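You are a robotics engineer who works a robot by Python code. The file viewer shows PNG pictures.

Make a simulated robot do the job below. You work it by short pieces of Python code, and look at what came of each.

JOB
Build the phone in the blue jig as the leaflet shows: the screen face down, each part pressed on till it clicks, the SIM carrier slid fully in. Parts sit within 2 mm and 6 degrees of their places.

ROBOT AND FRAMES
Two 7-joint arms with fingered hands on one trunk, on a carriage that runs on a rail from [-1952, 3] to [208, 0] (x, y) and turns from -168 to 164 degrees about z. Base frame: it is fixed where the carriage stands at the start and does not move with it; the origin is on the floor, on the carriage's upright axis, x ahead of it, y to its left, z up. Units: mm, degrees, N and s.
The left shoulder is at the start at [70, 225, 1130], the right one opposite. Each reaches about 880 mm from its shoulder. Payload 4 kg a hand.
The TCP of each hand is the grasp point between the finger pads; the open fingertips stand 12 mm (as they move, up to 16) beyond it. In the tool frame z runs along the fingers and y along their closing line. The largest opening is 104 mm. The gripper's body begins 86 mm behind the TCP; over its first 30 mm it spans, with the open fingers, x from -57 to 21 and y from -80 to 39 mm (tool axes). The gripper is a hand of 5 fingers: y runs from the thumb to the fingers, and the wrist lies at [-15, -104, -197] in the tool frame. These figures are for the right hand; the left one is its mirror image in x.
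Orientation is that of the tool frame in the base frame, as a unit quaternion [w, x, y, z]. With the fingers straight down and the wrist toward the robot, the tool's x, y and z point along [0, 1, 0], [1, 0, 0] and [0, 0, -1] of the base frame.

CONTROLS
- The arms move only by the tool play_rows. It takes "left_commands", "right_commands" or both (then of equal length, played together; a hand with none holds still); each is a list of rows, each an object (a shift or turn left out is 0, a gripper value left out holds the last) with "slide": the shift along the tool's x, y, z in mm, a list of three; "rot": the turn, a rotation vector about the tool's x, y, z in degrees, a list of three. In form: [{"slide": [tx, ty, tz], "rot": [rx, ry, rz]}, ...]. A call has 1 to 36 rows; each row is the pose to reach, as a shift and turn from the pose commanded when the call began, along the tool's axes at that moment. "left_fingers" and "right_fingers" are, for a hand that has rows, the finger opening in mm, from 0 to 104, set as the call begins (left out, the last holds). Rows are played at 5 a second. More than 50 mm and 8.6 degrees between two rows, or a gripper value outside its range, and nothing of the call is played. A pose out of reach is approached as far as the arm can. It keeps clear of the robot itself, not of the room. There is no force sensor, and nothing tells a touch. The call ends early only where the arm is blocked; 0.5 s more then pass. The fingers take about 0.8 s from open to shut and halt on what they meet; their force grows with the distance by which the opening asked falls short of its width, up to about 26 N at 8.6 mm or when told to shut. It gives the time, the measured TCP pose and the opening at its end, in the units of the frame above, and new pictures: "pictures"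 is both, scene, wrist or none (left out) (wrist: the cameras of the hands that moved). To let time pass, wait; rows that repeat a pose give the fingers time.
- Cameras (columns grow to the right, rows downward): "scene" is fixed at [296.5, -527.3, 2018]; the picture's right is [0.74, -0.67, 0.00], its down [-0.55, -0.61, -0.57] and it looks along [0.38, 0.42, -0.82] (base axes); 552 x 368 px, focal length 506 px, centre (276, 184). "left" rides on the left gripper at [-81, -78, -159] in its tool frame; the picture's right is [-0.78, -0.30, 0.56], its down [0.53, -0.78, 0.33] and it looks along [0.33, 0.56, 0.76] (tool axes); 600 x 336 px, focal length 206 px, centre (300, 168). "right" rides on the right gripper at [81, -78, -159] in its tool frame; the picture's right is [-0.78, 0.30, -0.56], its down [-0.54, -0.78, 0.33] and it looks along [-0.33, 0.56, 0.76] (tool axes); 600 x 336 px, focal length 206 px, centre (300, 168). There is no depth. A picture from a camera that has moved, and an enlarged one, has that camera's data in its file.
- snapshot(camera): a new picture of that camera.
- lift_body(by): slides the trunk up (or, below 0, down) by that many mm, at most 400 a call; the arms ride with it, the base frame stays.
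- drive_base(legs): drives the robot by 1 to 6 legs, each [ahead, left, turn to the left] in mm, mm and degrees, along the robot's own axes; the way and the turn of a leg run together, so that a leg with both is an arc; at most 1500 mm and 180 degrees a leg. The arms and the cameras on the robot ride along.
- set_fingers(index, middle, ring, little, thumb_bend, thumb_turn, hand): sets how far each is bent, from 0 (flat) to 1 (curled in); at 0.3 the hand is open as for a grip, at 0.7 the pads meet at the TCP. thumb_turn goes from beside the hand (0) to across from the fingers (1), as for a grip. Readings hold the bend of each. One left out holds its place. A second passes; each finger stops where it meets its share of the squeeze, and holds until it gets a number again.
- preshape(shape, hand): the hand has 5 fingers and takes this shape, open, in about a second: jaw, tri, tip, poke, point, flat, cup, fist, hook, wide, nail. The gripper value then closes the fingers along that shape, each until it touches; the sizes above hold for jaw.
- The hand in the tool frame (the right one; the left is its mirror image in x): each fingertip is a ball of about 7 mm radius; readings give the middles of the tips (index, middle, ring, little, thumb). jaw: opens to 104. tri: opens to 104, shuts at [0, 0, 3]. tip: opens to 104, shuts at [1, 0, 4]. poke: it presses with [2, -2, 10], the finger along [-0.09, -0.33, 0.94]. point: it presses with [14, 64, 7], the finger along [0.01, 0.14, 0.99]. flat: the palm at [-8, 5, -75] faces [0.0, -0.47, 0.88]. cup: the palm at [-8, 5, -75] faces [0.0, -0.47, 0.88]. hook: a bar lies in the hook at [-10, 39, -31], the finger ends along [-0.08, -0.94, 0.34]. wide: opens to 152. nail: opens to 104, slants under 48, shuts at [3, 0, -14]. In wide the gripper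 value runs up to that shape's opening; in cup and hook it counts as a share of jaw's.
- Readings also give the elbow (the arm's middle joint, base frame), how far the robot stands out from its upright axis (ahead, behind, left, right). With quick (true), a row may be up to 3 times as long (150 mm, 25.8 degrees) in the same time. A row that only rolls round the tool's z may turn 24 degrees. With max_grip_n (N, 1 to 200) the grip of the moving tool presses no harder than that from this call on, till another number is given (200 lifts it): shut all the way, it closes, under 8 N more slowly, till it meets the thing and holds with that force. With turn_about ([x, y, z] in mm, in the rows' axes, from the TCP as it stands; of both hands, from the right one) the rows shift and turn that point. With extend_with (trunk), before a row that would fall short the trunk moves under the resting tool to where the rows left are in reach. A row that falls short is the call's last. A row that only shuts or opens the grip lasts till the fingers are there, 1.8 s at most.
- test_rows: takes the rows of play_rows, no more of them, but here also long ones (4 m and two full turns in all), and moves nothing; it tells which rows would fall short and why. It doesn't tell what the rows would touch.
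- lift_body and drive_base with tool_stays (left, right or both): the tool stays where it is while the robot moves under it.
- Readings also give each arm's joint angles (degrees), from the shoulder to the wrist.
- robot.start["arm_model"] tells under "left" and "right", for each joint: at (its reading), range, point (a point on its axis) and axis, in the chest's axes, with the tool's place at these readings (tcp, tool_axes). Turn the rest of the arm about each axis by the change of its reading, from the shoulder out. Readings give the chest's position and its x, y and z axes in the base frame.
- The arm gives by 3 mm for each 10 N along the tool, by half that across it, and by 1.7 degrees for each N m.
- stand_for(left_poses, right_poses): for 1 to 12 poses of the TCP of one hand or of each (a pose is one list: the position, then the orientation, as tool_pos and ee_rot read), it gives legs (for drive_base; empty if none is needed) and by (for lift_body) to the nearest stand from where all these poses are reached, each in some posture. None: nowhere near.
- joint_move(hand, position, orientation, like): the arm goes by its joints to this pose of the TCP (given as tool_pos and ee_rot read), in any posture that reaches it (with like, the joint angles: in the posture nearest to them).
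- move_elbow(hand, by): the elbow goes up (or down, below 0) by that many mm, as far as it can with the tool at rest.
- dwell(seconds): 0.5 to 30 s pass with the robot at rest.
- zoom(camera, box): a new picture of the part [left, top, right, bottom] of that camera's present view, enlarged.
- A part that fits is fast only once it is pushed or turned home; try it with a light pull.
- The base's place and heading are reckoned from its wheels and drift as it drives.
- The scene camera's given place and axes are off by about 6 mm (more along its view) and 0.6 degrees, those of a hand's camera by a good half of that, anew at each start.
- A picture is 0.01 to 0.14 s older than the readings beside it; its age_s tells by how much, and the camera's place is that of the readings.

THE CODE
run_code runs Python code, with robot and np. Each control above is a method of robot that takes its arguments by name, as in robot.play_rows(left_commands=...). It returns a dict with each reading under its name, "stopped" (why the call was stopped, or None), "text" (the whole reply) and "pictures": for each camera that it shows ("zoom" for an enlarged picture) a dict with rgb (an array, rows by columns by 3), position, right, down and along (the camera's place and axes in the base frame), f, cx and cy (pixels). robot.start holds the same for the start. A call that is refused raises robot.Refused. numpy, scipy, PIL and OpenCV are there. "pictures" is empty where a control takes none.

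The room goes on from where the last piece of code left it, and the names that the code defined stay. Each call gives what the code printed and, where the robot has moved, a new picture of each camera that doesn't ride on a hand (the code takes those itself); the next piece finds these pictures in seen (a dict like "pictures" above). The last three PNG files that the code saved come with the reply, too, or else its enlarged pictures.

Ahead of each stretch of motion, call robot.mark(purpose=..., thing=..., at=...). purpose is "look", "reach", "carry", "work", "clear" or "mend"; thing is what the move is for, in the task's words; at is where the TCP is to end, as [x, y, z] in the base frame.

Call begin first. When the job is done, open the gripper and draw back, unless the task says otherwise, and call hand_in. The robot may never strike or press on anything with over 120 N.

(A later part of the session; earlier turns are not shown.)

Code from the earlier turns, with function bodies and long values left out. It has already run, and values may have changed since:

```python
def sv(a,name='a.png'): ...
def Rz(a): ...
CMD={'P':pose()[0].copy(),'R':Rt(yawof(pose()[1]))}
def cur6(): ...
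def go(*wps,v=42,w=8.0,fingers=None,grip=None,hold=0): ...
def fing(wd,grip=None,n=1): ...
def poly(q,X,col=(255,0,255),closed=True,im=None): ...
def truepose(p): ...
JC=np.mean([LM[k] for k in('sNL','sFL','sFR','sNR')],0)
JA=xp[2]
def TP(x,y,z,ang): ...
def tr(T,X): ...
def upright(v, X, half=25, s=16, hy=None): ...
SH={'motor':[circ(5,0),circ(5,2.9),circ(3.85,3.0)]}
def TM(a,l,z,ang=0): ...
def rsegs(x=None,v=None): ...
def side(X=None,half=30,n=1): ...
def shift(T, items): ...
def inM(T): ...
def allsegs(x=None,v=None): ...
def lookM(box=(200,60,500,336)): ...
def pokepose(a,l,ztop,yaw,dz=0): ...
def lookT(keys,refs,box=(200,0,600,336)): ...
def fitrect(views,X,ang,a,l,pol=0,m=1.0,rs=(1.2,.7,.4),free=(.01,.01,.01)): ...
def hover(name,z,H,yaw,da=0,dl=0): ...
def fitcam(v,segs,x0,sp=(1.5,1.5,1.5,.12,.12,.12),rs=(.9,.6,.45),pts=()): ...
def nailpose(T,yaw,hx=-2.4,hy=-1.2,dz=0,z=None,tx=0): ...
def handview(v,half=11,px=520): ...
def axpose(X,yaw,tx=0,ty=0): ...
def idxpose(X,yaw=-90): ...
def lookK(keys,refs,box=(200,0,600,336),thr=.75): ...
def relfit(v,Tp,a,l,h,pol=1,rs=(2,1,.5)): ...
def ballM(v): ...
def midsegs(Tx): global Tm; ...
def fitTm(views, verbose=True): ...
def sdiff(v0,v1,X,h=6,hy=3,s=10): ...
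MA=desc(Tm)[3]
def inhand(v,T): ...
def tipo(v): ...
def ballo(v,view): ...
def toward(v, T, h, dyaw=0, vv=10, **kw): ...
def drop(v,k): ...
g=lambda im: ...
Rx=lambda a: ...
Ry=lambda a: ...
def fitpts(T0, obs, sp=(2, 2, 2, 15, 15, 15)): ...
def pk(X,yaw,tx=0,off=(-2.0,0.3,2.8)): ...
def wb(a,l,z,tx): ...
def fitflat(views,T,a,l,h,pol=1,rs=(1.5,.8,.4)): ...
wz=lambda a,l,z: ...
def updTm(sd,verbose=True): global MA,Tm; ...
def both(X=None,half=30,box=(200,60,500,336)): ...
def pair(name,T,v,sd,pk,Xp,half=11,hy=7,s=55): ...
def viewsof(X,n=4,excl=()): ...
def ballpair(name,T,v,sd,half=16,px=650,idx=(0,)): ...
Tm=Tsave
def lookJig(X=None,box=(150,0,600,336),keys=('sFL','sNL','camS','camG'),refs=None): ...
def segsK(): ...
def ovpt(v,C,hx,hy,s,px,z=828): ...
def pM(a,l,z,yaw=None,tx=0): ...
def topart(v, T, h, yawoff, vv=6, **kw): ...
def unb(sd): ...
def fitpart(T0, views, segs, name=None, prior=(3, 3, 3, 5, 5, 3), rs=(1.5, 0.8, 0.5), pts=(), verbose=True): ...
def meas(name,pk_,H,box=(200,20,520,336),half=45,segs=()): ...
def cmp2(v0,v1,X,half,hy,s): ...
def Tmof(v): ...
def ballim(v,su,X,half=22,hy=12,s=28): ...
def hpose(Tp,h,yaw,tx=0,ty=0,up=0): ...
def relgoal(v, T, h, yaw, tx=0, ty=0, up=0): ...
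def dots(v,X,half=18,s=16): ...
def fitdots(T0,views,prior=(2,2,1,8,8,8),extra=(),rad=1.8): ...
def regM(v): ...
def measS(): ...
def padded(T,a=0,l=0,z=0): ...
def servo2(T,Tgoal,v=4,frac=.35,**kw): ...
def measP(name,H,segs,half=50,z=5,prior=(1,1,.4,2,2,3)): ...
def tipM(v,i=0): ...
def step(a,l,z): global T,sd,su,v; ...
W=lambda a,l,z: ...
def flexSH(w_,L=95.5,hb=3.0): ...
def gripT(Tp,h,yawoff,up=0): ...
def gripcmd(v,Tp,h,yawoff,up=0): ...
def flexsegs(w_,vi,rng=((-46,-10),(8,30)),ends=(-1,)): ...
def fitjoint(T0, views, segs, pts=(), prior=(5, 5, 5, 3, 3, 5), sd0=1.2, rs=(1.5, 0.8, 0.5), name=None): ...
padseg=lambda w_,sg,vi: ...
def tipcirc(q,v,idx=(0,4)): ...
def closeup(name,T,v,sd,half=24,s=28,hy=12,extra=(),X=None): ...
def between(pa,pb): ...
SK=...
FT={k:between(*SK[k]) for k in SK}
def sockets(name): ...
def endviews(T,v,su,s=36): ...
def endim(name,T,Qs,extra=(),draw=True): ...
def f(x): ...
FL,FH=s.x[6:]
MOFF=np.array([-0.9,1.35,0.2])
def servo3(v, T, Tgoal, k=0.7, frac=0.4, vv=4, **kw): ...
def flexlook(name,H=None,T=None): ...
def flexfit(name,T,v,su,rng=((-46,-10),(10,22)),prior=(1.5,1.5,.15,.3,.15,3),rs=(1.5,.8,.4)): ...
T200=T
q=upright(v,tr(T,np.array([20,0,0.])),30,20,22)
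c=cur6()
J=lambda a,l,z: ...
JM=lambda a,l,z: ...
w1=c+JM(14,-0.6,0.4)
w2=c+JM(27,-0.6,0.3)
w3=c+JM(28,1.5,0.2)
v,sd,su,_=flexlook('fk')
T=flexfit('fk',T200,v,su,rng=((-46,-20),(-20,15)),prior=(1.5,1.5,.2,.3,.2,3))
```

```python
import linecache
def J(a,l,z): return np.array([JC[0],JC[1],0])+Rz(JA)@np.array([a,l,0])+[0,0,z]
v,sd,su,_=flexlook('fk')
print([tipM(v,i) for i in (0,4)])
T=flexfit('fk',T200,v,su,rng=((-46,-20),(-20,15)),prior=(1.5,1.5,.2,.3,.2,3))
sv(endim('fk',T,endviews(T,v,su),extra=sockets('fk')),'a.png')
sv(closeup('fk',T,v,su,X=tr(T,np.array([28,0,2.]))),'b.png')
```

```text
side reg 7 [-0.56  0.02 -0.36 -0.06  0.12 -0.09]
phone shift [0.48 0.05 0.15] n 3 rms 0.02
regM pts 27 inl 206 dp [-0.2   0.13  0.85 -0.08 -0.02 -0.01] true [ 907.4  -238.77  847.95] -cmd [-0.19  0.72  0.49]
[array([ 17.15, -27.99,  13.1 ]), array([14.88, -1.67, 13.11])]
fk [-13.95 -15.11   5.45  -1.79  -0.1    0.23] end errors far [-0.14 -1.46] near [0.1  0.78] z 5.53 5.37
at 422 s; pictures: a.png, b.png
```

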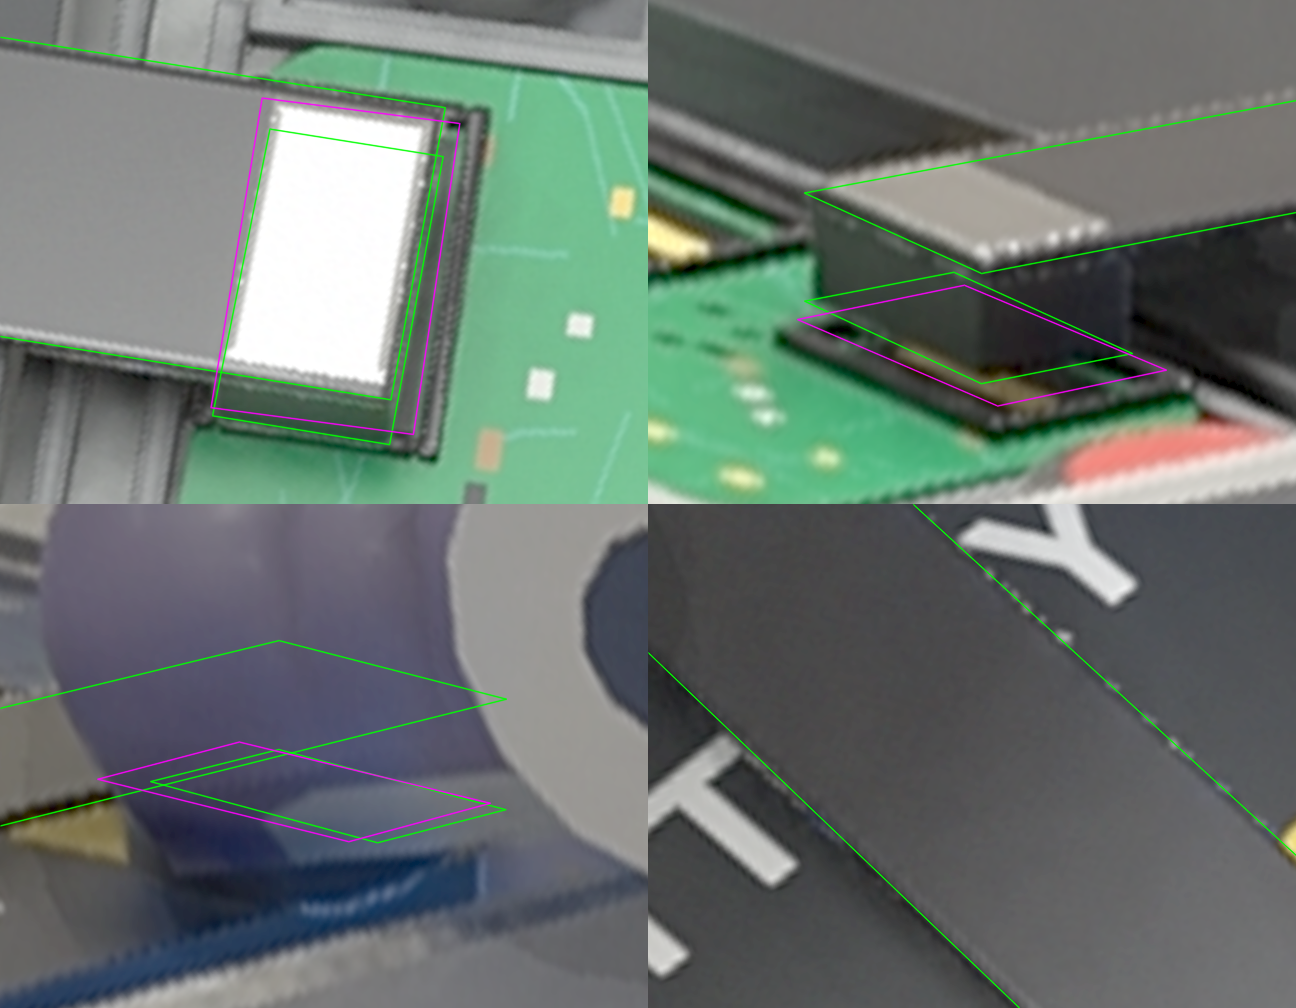

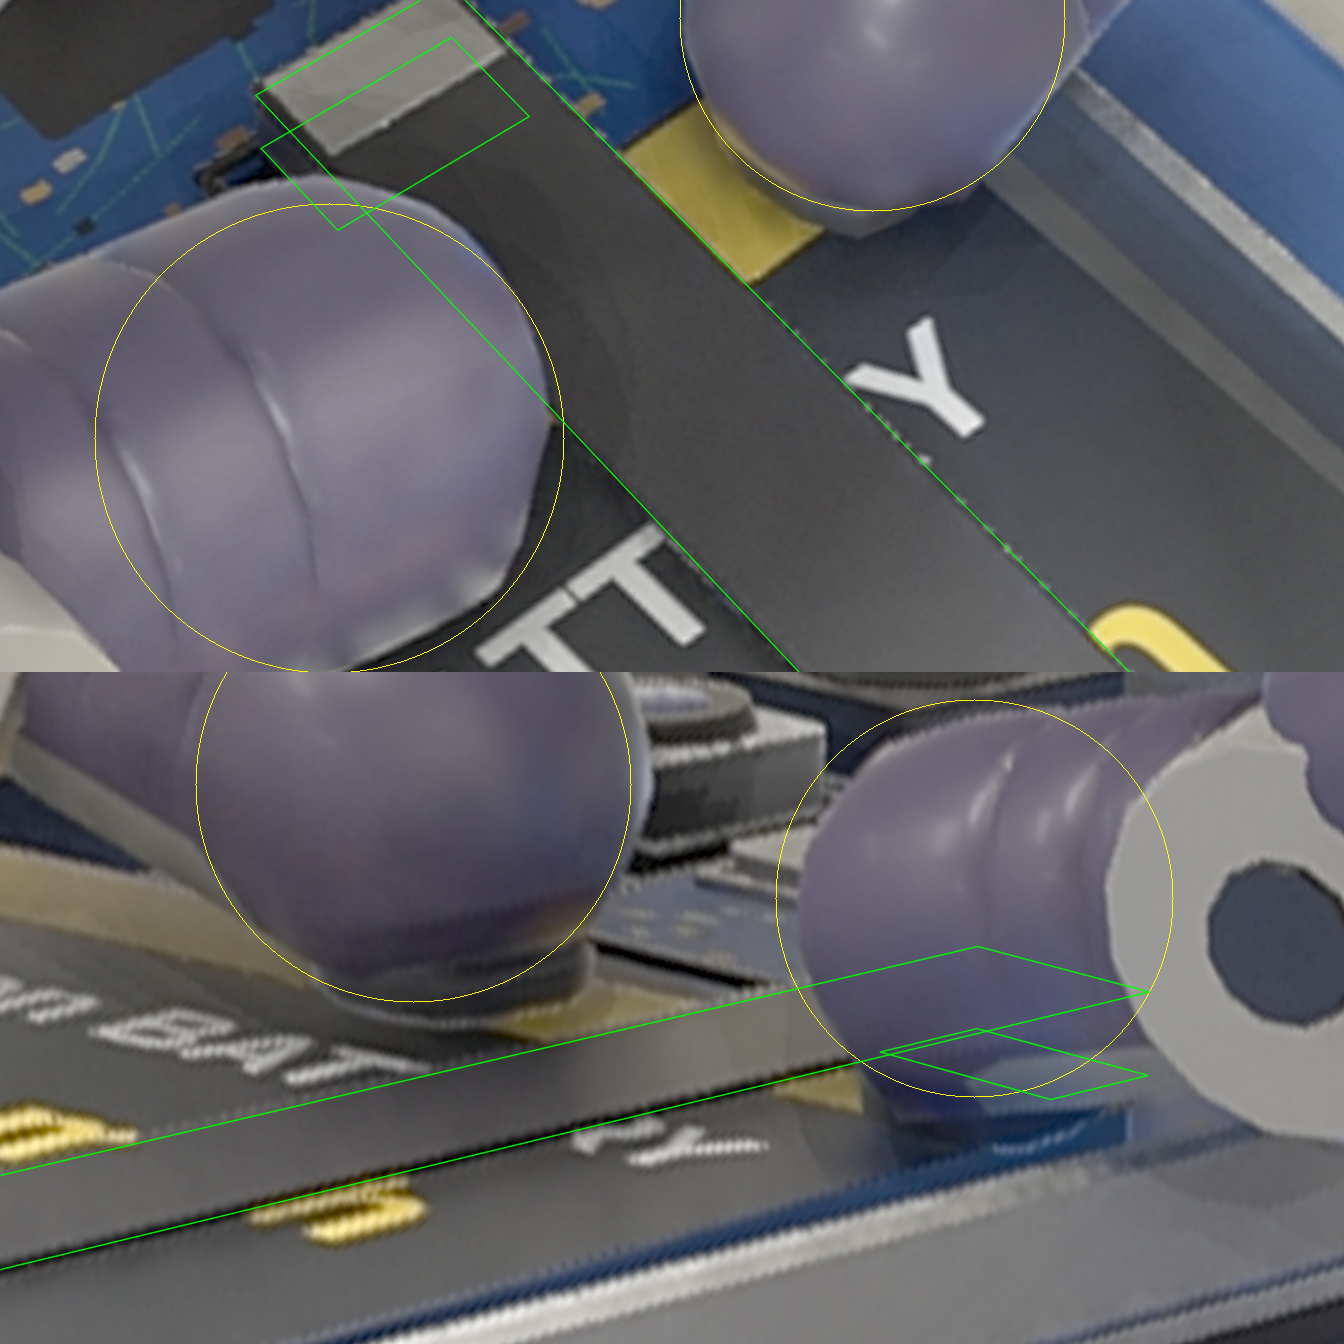

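```python
V201=v; SD201=sd; T201=T
c=cur6(); w1=c+JM(0,2.0,-0.8); w2=c+JM(0,4.0,-0.8)
robot.mark(purpose='work',thing='black flex cable',at=list(w2[:3]))
go(list(w1),list(w2),v=1.5,hold=1)
v,sd,su,_=flexlook('fk')
print([tipM(v,i) for i in (0,4)])
T=flexfit('fk',T201,v,su,rng=((-46,-20),(-20,18),(36,46)),prior=(1.5,1.5,.2,.3,.2,3))
def endviews2(T,v,su,s=36): return [upright(v,tr(T,np.array([-45,0,-1.])),9,s,7),upright(su,tr(T,np.array([-45,0,-1.])),9,s,7),upright(su,tr(T,np.array([45,0,-2.])),9,s,7),upright(v,tr(T,np.array([45,0,-1.])),9,s,7)]
sv(endim('fk',T,endviews2(T,v,su),extra=sockets('fk')),'a.png')
sv(closeup('fk',T,v,su,X=tr(T,np.array([32,0,2.]))),'b.png')
```

```text
t 422.6 at [ 906.1 -236.8  848.5] err [-0.89 -1.26  1.84] rot err [-0.05  0.06 -0.21] w 12.3
side reg 7 [-0.85 -0.41 -0.02 -0.05  0.1  -0.09]
phone shift [0.47 0.4  0.19] n 4 rms 0.05
regM pts 24 inl 178 dp [-0.33  1.39 -1.52 -0.12  0.02 -0.03] true [ 905.77 -235.41  846.98] -cmd [-1.22  0.13  0.32]
[array([ 16.05, -24.77,  12.14]), array([13.81,  1.55, 12.13])]
fk [-13.97 -15.22   5.39   0.67  -0.15   0.38] end errors far [-0.14  0.37] near [ 0.06 -1.27] z 5.51 5.28
at 423 s; pictures: scene, a.png, b.png
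```

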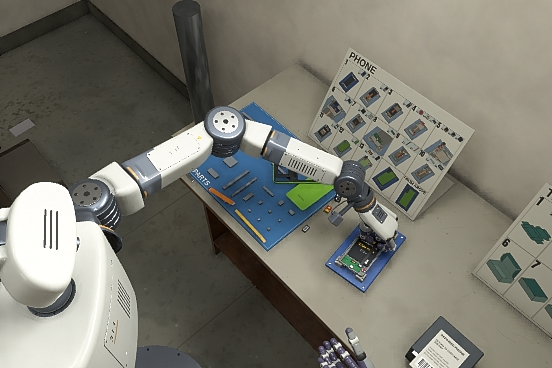

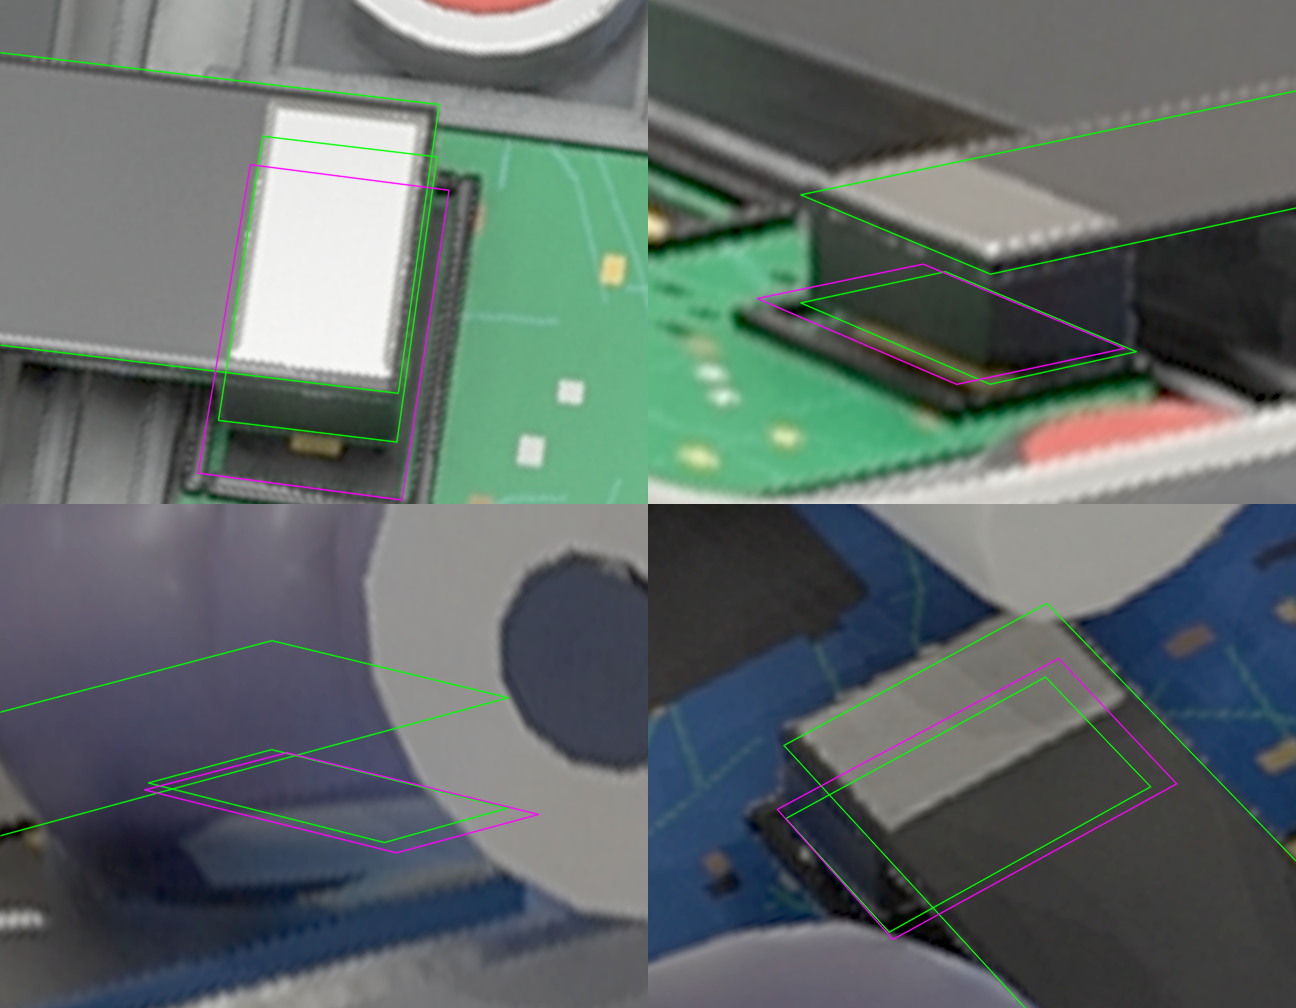

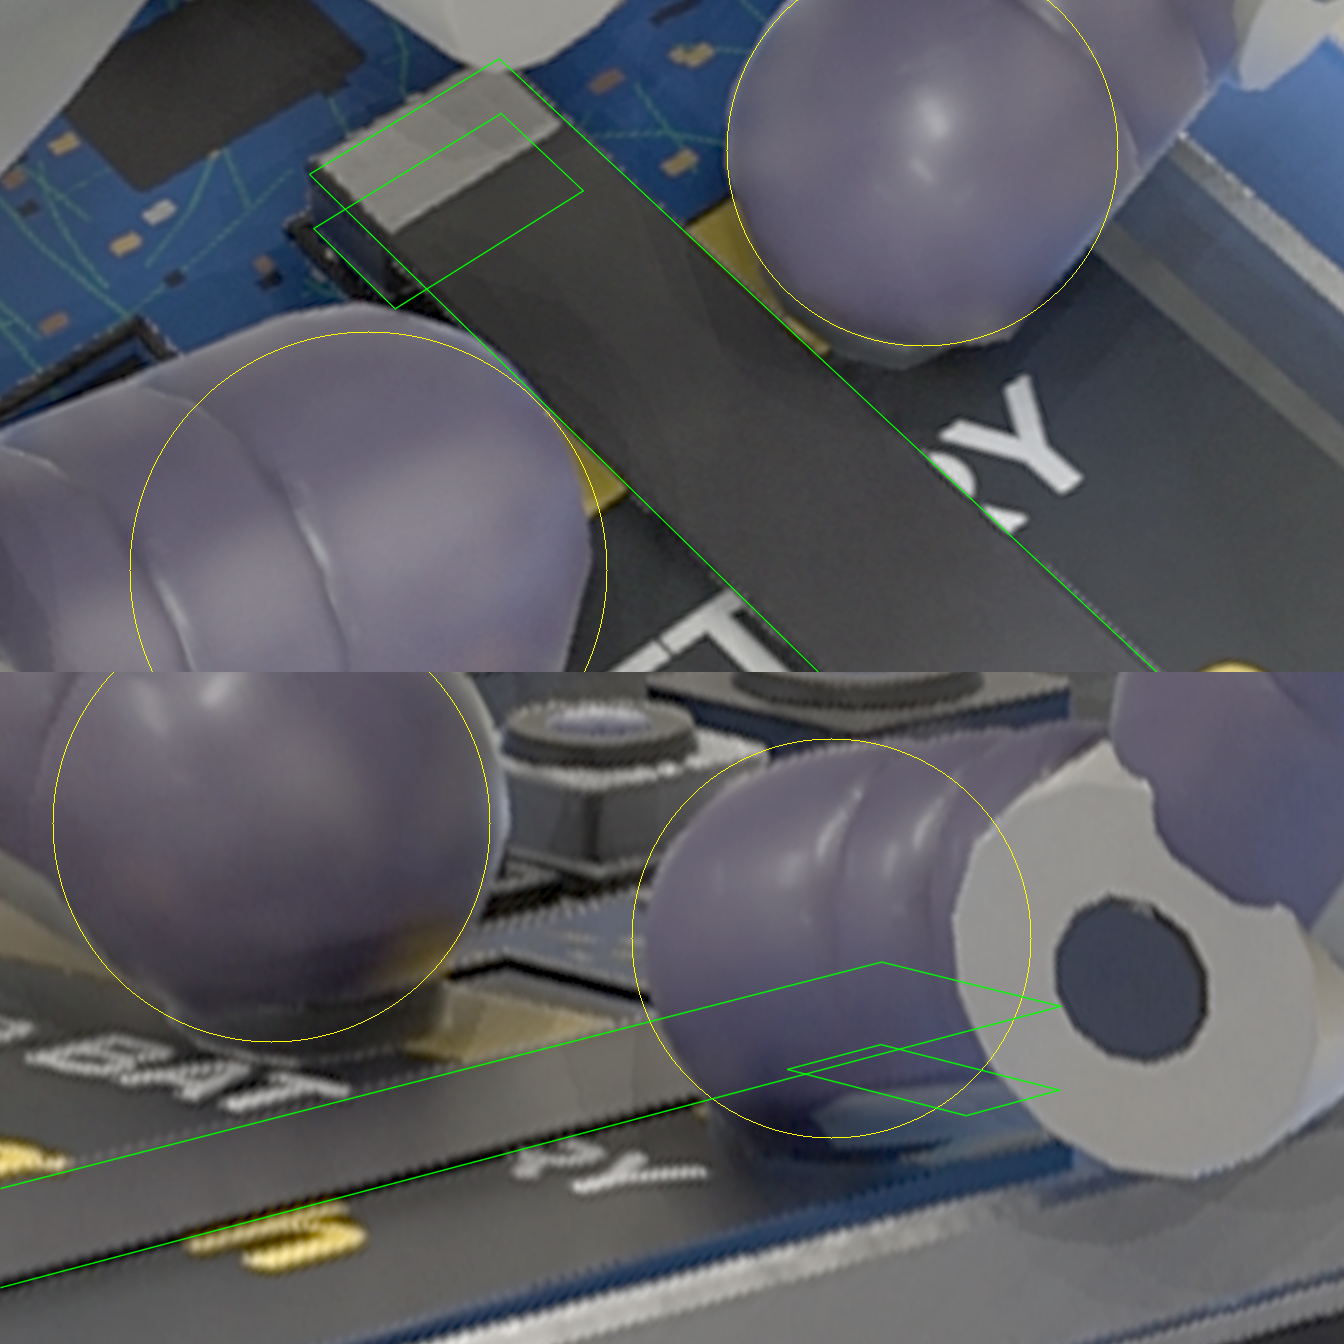

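```python
V202=v; SD202=sd; T202=T
c=cur6(); b=tipM(v,0); off=truepose(v)[0]-CMD['P']
# index ball goal: x=-30 on the ribbon, 7.2 mm from its right edge
e=tr(np.linalg.inv(Tm)@T,np.array([-30,-4.5,0])); goal=np.array([e[0],e[1]-7.4,12.45]); d=goal-b
dd=np.r_[off-MOFF,0,0,0]*0.7
w0=c+JM(-2,-1.6,0.8); w1=c+JM(d[0]*.5,d[1],d[2]+.4)+dd; w2=c+JM(*d)+dd
print(d)
robot.mark(purpose='work',thing='black flex cable',at=list(w2[:3]))
go(list(w0),list(w1),list(w2),v=14,hold=1)
v,sd,su,_=flexlook('fk')
print([tipM(v,i) for i in (0,4)])
T=flexfit('fk',T202,v,su,rng=((-46,-40),(-20,0),(0,25)),prior=(1.5,1.5,.2,.3,.2,3))
sv(endim('fk',T,endviews2(T,v,su),extra=sockets('fk')),'a.png')
sv(closeup('fk',T,v,su,X=tr(T,np.array([-30,0,2.]))),'b.png')
```

```text
[-59.96  -2.7    0.31]
t 424.2 at [ 850.  -247.9  848. ] err [2.12 0.16 0.82] rot err [-0.05  0.06 -0.21] w 11.1
side reg 7 [-0.78 -0.39 -0.15 -0.03  0.1  -0.09]
phone shift [0.18 0.77 0.03] n 6 rms 0.05
regM pts 12 inl 110 dp [-0.75  0.71 -0.3  -0.06  0.04 -0.01] true [ 849.25 -247.19  847.7 ] -cmd [1.36 0.87 0.52]
[array([-41.02, -28.57,  10.63]), array([-43.55,  -2.13,  12.75])]
fk [-13.82 -15.65   5.39   0.78  -0.16   0.38] end errors far [0.01 0.03] near [ 0.21 -1.78] z 5.51 5.26
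at 424 s; pictures: scene, a.png, b.png
```

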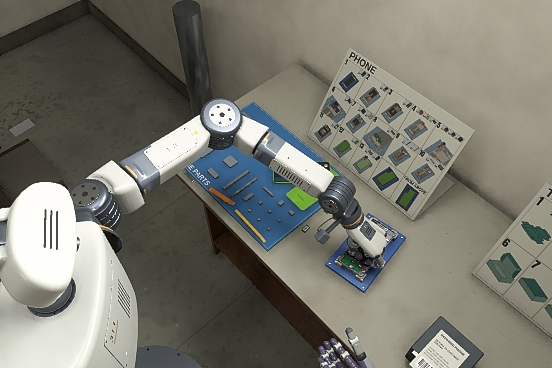

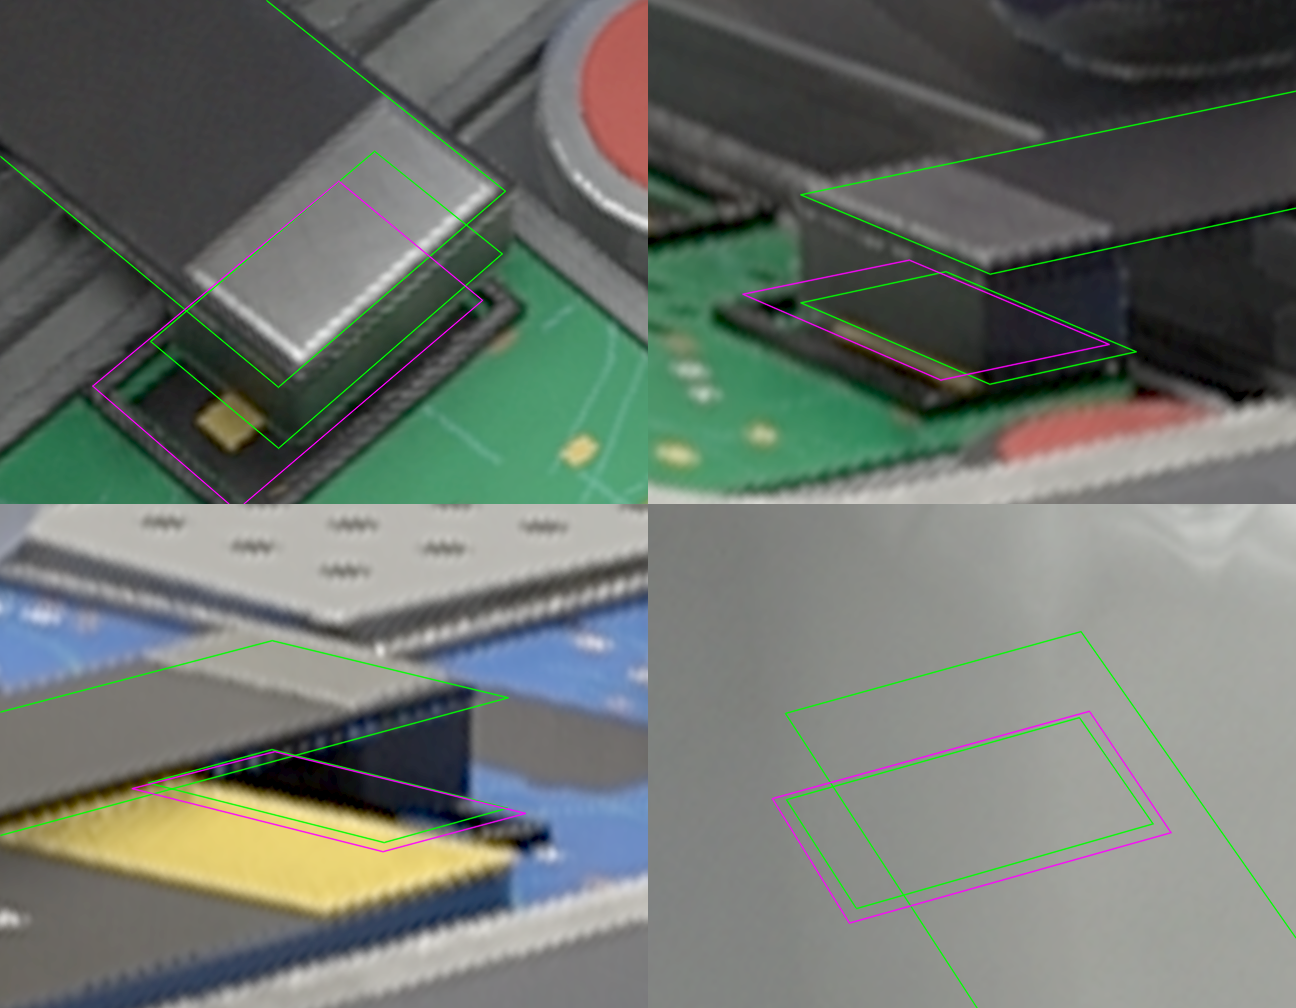

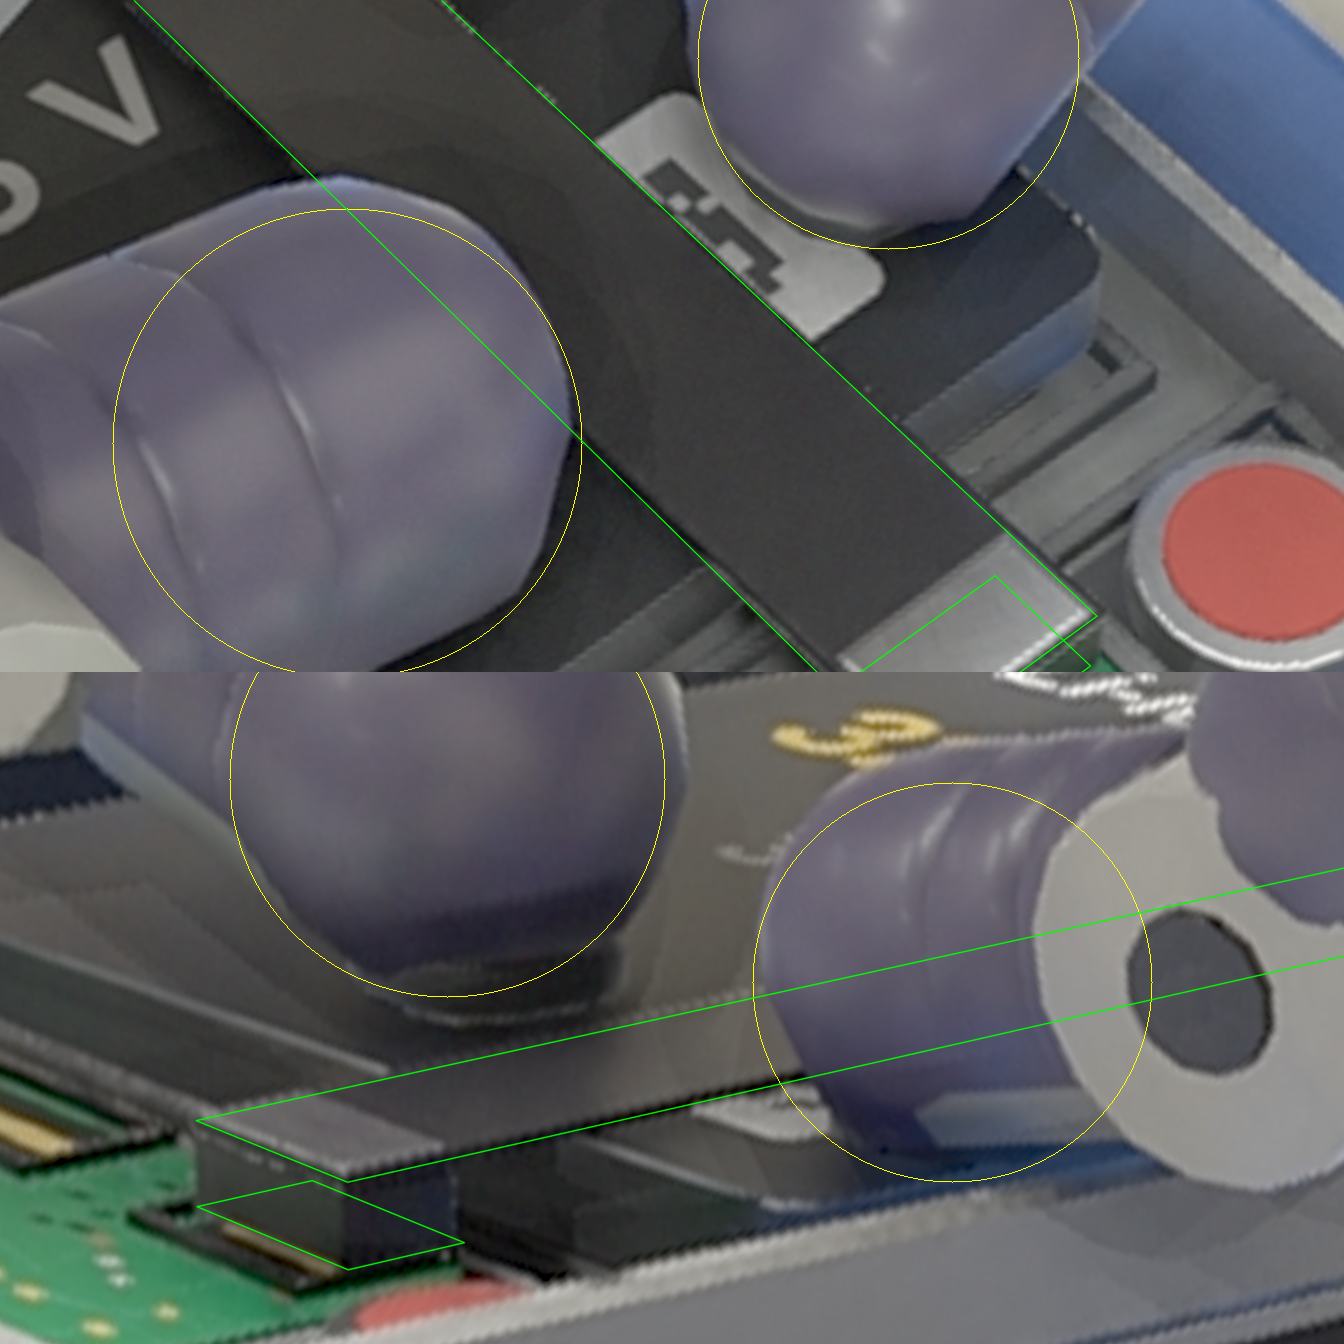

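```python
V203=v; SD203=sd; T203=T
def flexfit2(name,T,v,su,rng,srng=(),far=True,near=True,prior=(1.5,1.5,.3,1,.3,3),rs=(1.2,.7,.4)):
    w_=9 if name=='fk' else 12; L2=FL/2; h=w_/2
    sg=flexsegs(w_,0,rng)+flexsegs(w_,1,srng)
    if near: sg+=[((-L2+4.5,-h+1,.1),(-L2+4.5,h-1,.1),0,0),((-L2,h,-.4),(-L2,h,-2.4),0,1),((-L2+5,-h,-.6),(-L2+5,-h,-2.4),0,1)]
    if far: sg+=[((L2,-h,-.4),(L2,-h,-2.6),0,1)]
    T=fitpart(T,[v,su],sg,None,prior=prior,rs=rs,verbose=False); m=inM(T); e=[tr(np.linalg.inv(Tm)@T,np.array([s_*(L2-2.5),0,0])) for s_ in(1,-1)]
    print(name,m,'end errors far',e[0][:2]-SK[name][0][:2],'near',e[1][:2]-SK[name][1][:2],'z',round(e[0][2],2),round(e[1][2],2)); return T
T=TM(-14,-15.2,5.4,1.4)
T=flexfit2('fk',T,v,su,((-46,-40),(-20,0),(0,25)),((-46,-22),(20,45)))
sv(endim('fk',T,endviews2(T,v,su),extra=sockets('fk')),'a.png')
print(robot.snapshot(camera='left')['text'][:1500])
```

```text
fk [-14.08 -15.32   5.75   1.8   -0.01   0.07] end errors far [-0.27  1.16] near [-0.03 -2.26] z 5.76 5.75
taken
at 424 s; pictures: a.png
```

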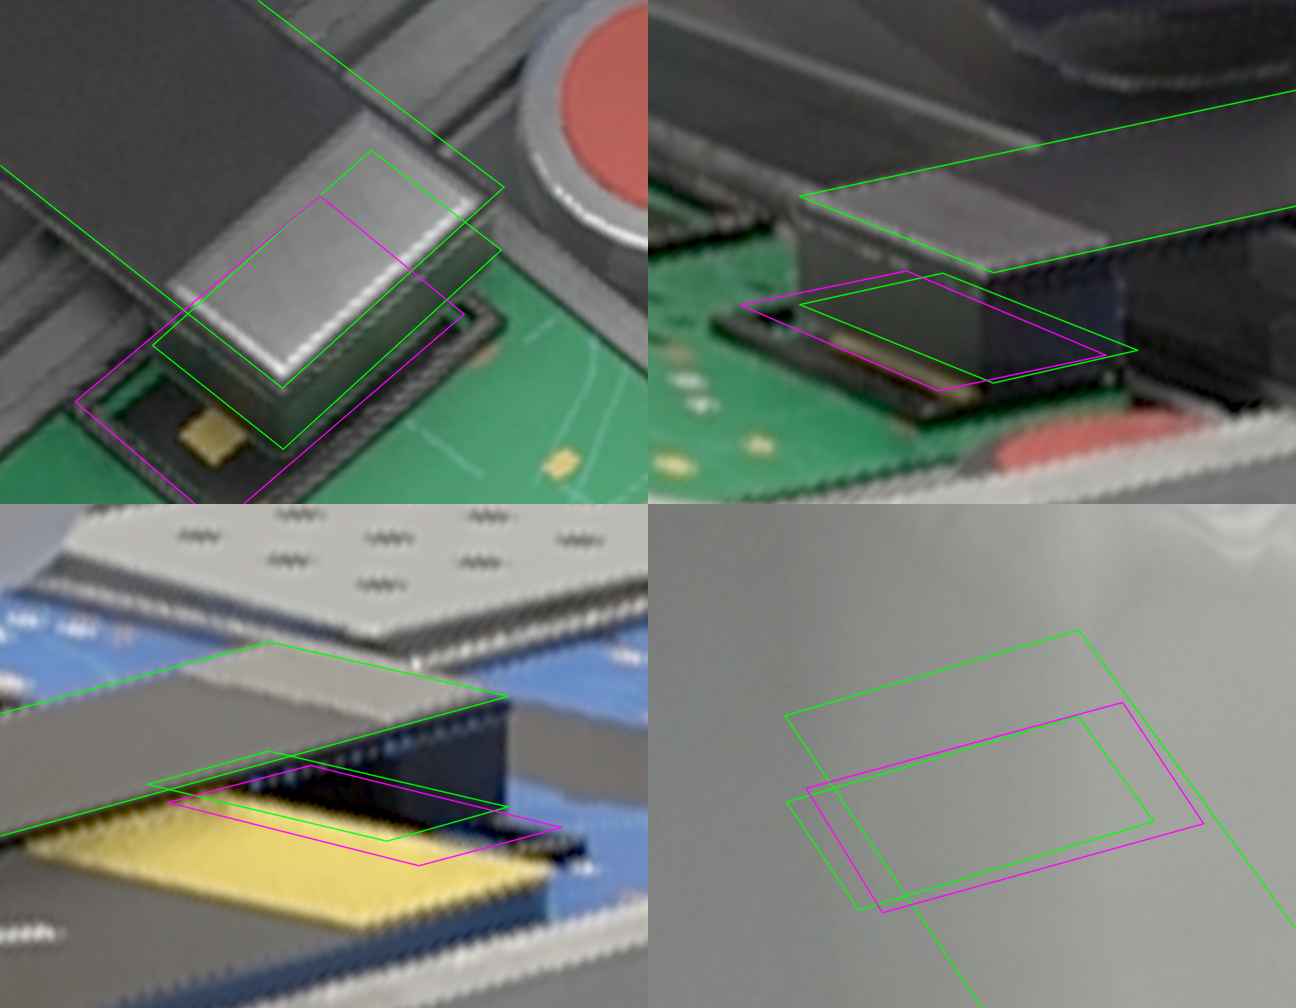

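```python
c=cur6(); w2=c+JM(1.0,2.6,0.2)
robot.mark(purpose='work',thing='black flex cable',at=list(w2[:3]))
go(list(w2),v=1.3,hold=2)
v,sd,su,_=flexlook('fk')
print([tipM(v,i) for i in (0,4)])
T0=TM(-14,-15.1,5.45,1.3)
T=flexfit('fk',T0,v,su,rng=((-46,-40),(-20,0),(0,25)),prior=(1.5,1.5,.2,.3,.2,3))
T=flexfit2('fk',T,v,su,((-46,-40),(-20,0),(0,25)),((-46,-22),(20,45)))
sv(endim('fk',T,endviews2(T,v,su),extra=sockets('fk')),'a.png')
sv(closeup('fk',T,v,su,X=tr(T,np.array([-30,0,2.]))),'b.png')
```

```text
t 425.6 at [ 847.3 -246.   847.1] err [-1.19 -0.66 -0.27] rot err [ 0.04  0.3  -0.21] w 11.2
side reg 7 [-0.94 -0.2  -0.19 -0.05  0.09 -0.13]
phone shift [0.18 0.79 0.01] n 8 rms 0.04
regM pts 14 inl 121 dp [ 0.36  1.16  0.46 -0.09 -0.05 -0.01] true [ 847.66 -244.84  847.56] -cmd [-0.83  0.5   0.19]
[array([-42.64, -25.67,  12.17]), array([-44.74,   0.37,  12.64])]
fk [-13.91 -15.65   5.47   0.23   0.01  -0.05] end errors far [-0.08 -0.4 ] near [ 0.12 -1.35] z 5.46 5.48
fk [-14.01 -15.21   5.73   0.78  -0.07   0.62] end errors far [-0.19  0.47] near [ 0.02 -1.34] z 5.79 5.67
at 426 s; pictures: scene, a.png, b.png
```

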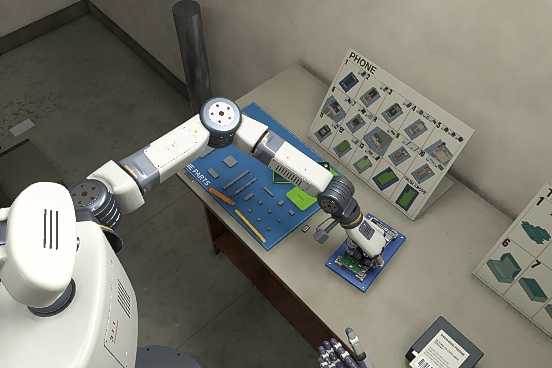

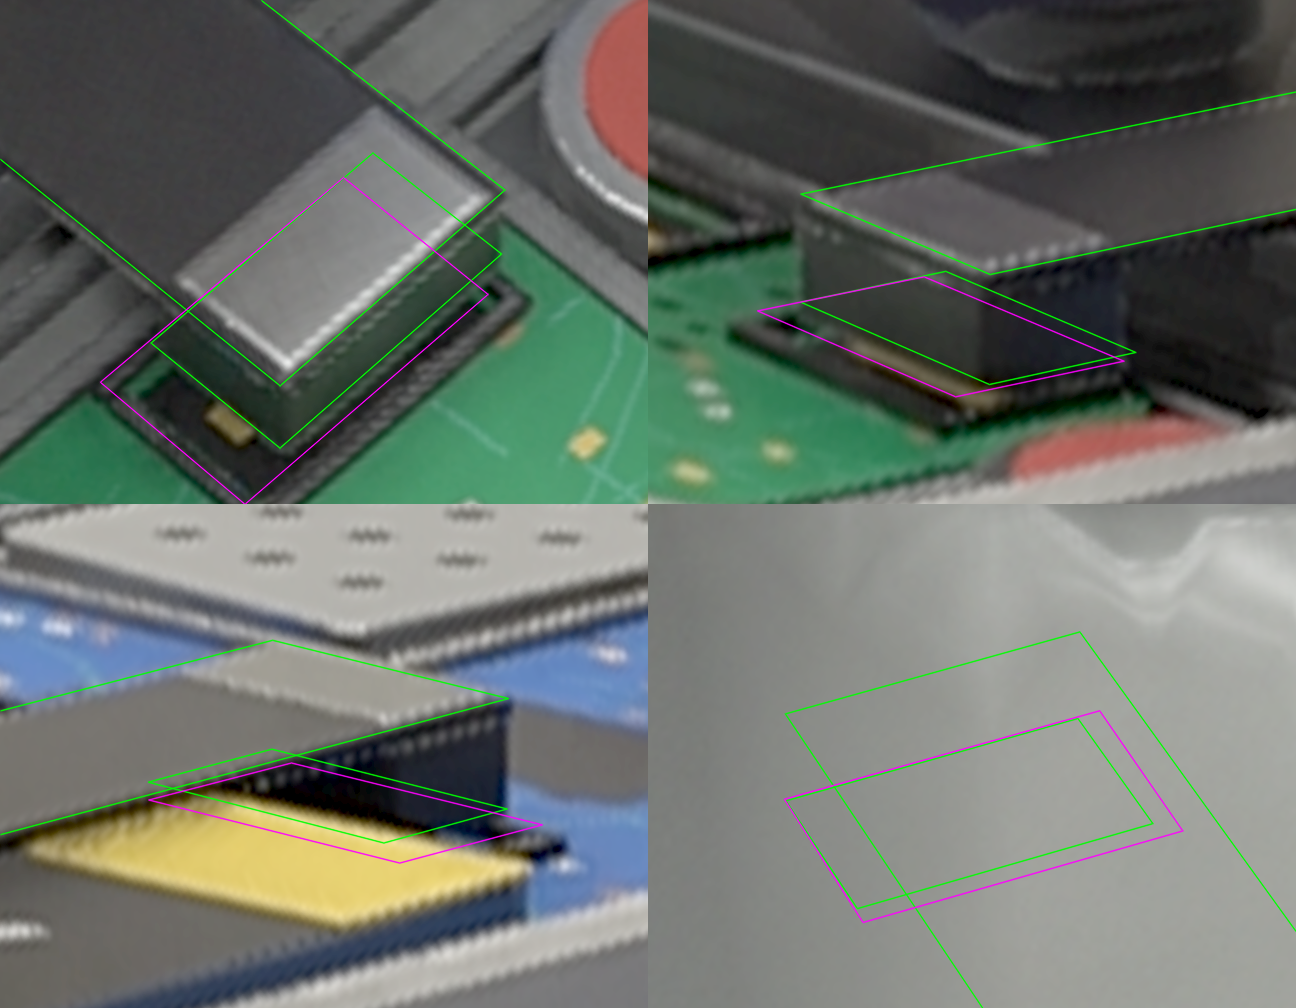

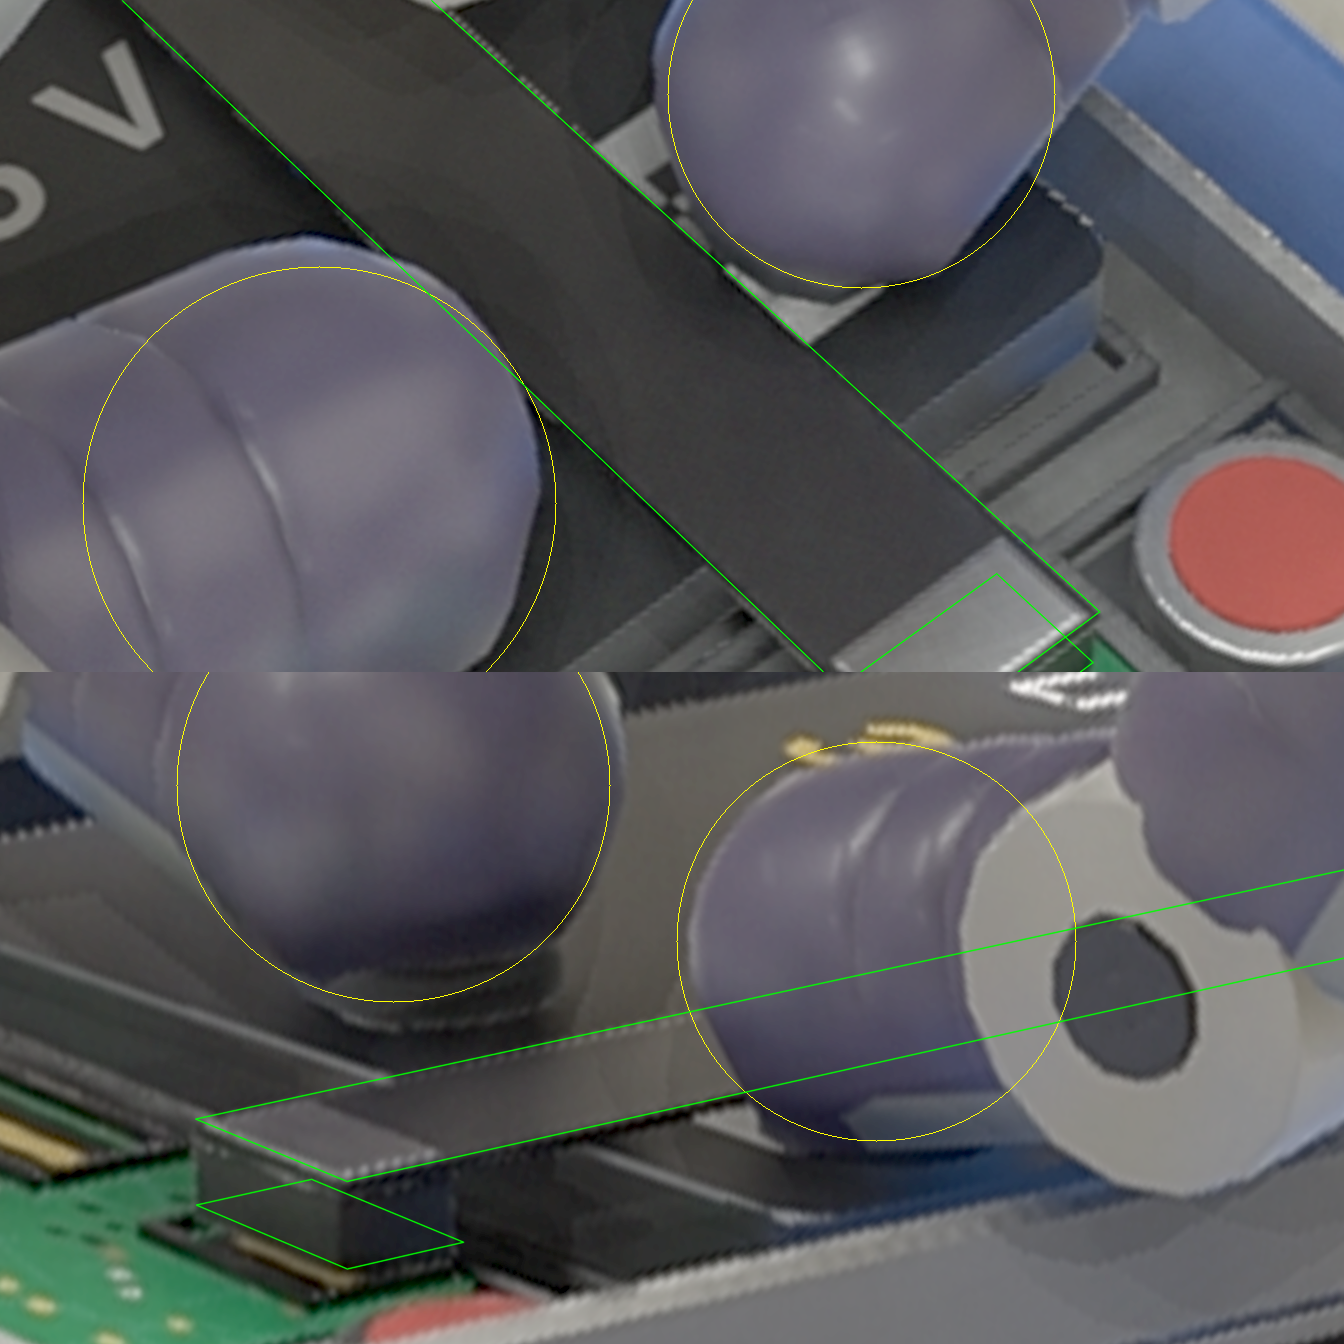

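```python
V204=v; SD204=sd; T204=T
c=cur6(); w2=c+JM(0,0.5,0.1)
go(list(w2),v=1.3,hold=1)
v,sd,su,_=flexlook('fk')
print([tipM(v,i) for i in (0,4)])
T0=TM(-14,-15.15,5.6,0.1)
T=flexfit2('fk',T0,v,su,((-46,-40),(-20,0),(0,25)),((-46,-22),(20,45)))
sv(endim('fk',T,endviews2(T,v,su),extra=sockets('fk')),'a.png')
print(sdiff(SD204,sd,tr(T204,np.array([-45,0,0])),3,2),sdiff(SD204,sd,tr(T204,np.array([45,0,0])),3,1.5))
```

```text
t 426.3 at [ 847.3 -246.   847. ] err [-1.12 -1.16 -0.47] rot err [-0.08  0.29 -0.21] w 11.7
side reg 7 [-0.75 -0.08 -0.12 -0.05  0.1  -0.11]
phone shift [0.15 0.77 0.02] n 8 rms 0.04
regM pts 13 inl 114 dp [ 0.26  1.25  0.42 -0.01 -0.08 -0.02] true [ 847.56 -244.75  847.42] -cmd [-0.85  0.09 -0.05]
[array([-42.71, -25.53,  12.04]), array([-44.8 ,   0.52,  12.49])]
fk [-13.97 -15.04   5.67   0.57  -0.11   0.39] end errors far [-0.15  0.48] near [ 0.06 -1.  ] z 5.76 5.58
[ 0.03 -0.02  0.97] [-0.    0.02  0.99]
at 426 s; pictures: scene, a.png
```

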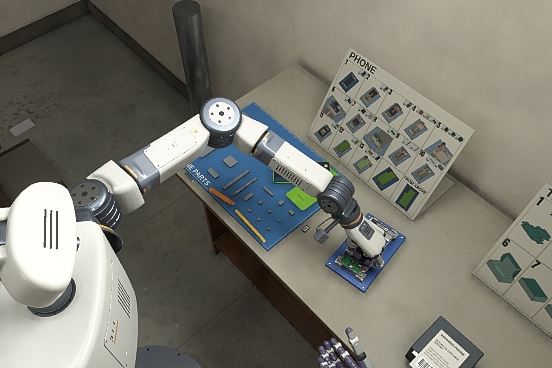

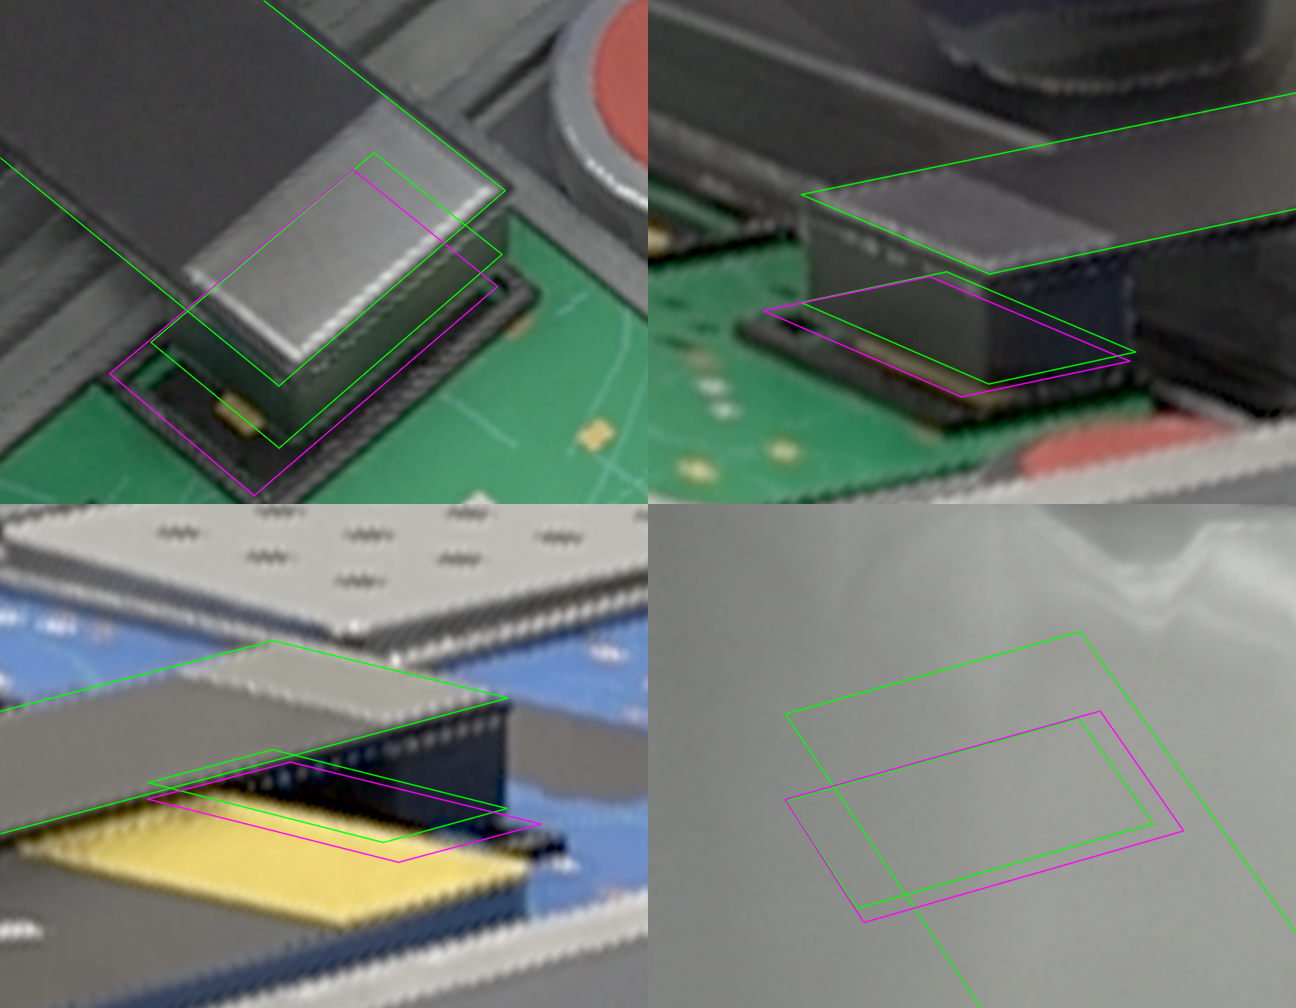

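```python
V205=v; SD205=sd; T205=T
fing(9.9,3.5,n=4)
v,sd,su,_=flexlook('fk')
print([tipM(v,i) for i in (0,4)])
T0=TM(-14,-15.15,5.6,0.0)
T=flexfit2('fk',T0,v,su,((-46,-40),(-20,0),(0,25)),((-46,-22),(20,45)))
sv(endim('fk',T,endviews2(T,v,su),extra=sockets('fk')),'a.png')
print(sdiff(SD205,sd,tr(T204,np.array([-45,0,0])),3,2),sdiff(SD205,sd,tr(T204,np.array([45,0,0])),3,1.5))
```

```text
w 10.9 [[-3.8, 11.7, -13.4], [9.5, -3.5, -46.3], [25.0, -7.2, -54.8], [36.0, -8.0, -62.1], [-2.5, -13.2, -14.8]] [-1.12 -1.36 -0.17]
side reg 7 [-0.86 -0.24 -0.16 -0.04  0.09 -0.12]
phone shift [ 0.23  0.83 -0.01] n 8 rms 0.06
regM pts 13 inl 100 dp [ 0.44  1.22  0.44 -0.01 -0.08 -0.01] true [ 847.74 -244.98  847.74] -cmd [-0.68 -0.14  0.26]
[array([-43.27, -24.73,  11.93]), array([-44.74,   0.18,  12.8 ])]
fk [-14.   -15.12   5.68   0.6   -0.13   0.33] end errors far [-0.17  0.41] near [ 0.03 -1.11] z 5.78 5.57
[-0.06  0.01  0.98] [-0.02  0.    0.99]
at 427 s; pictures: scene, a.png
```

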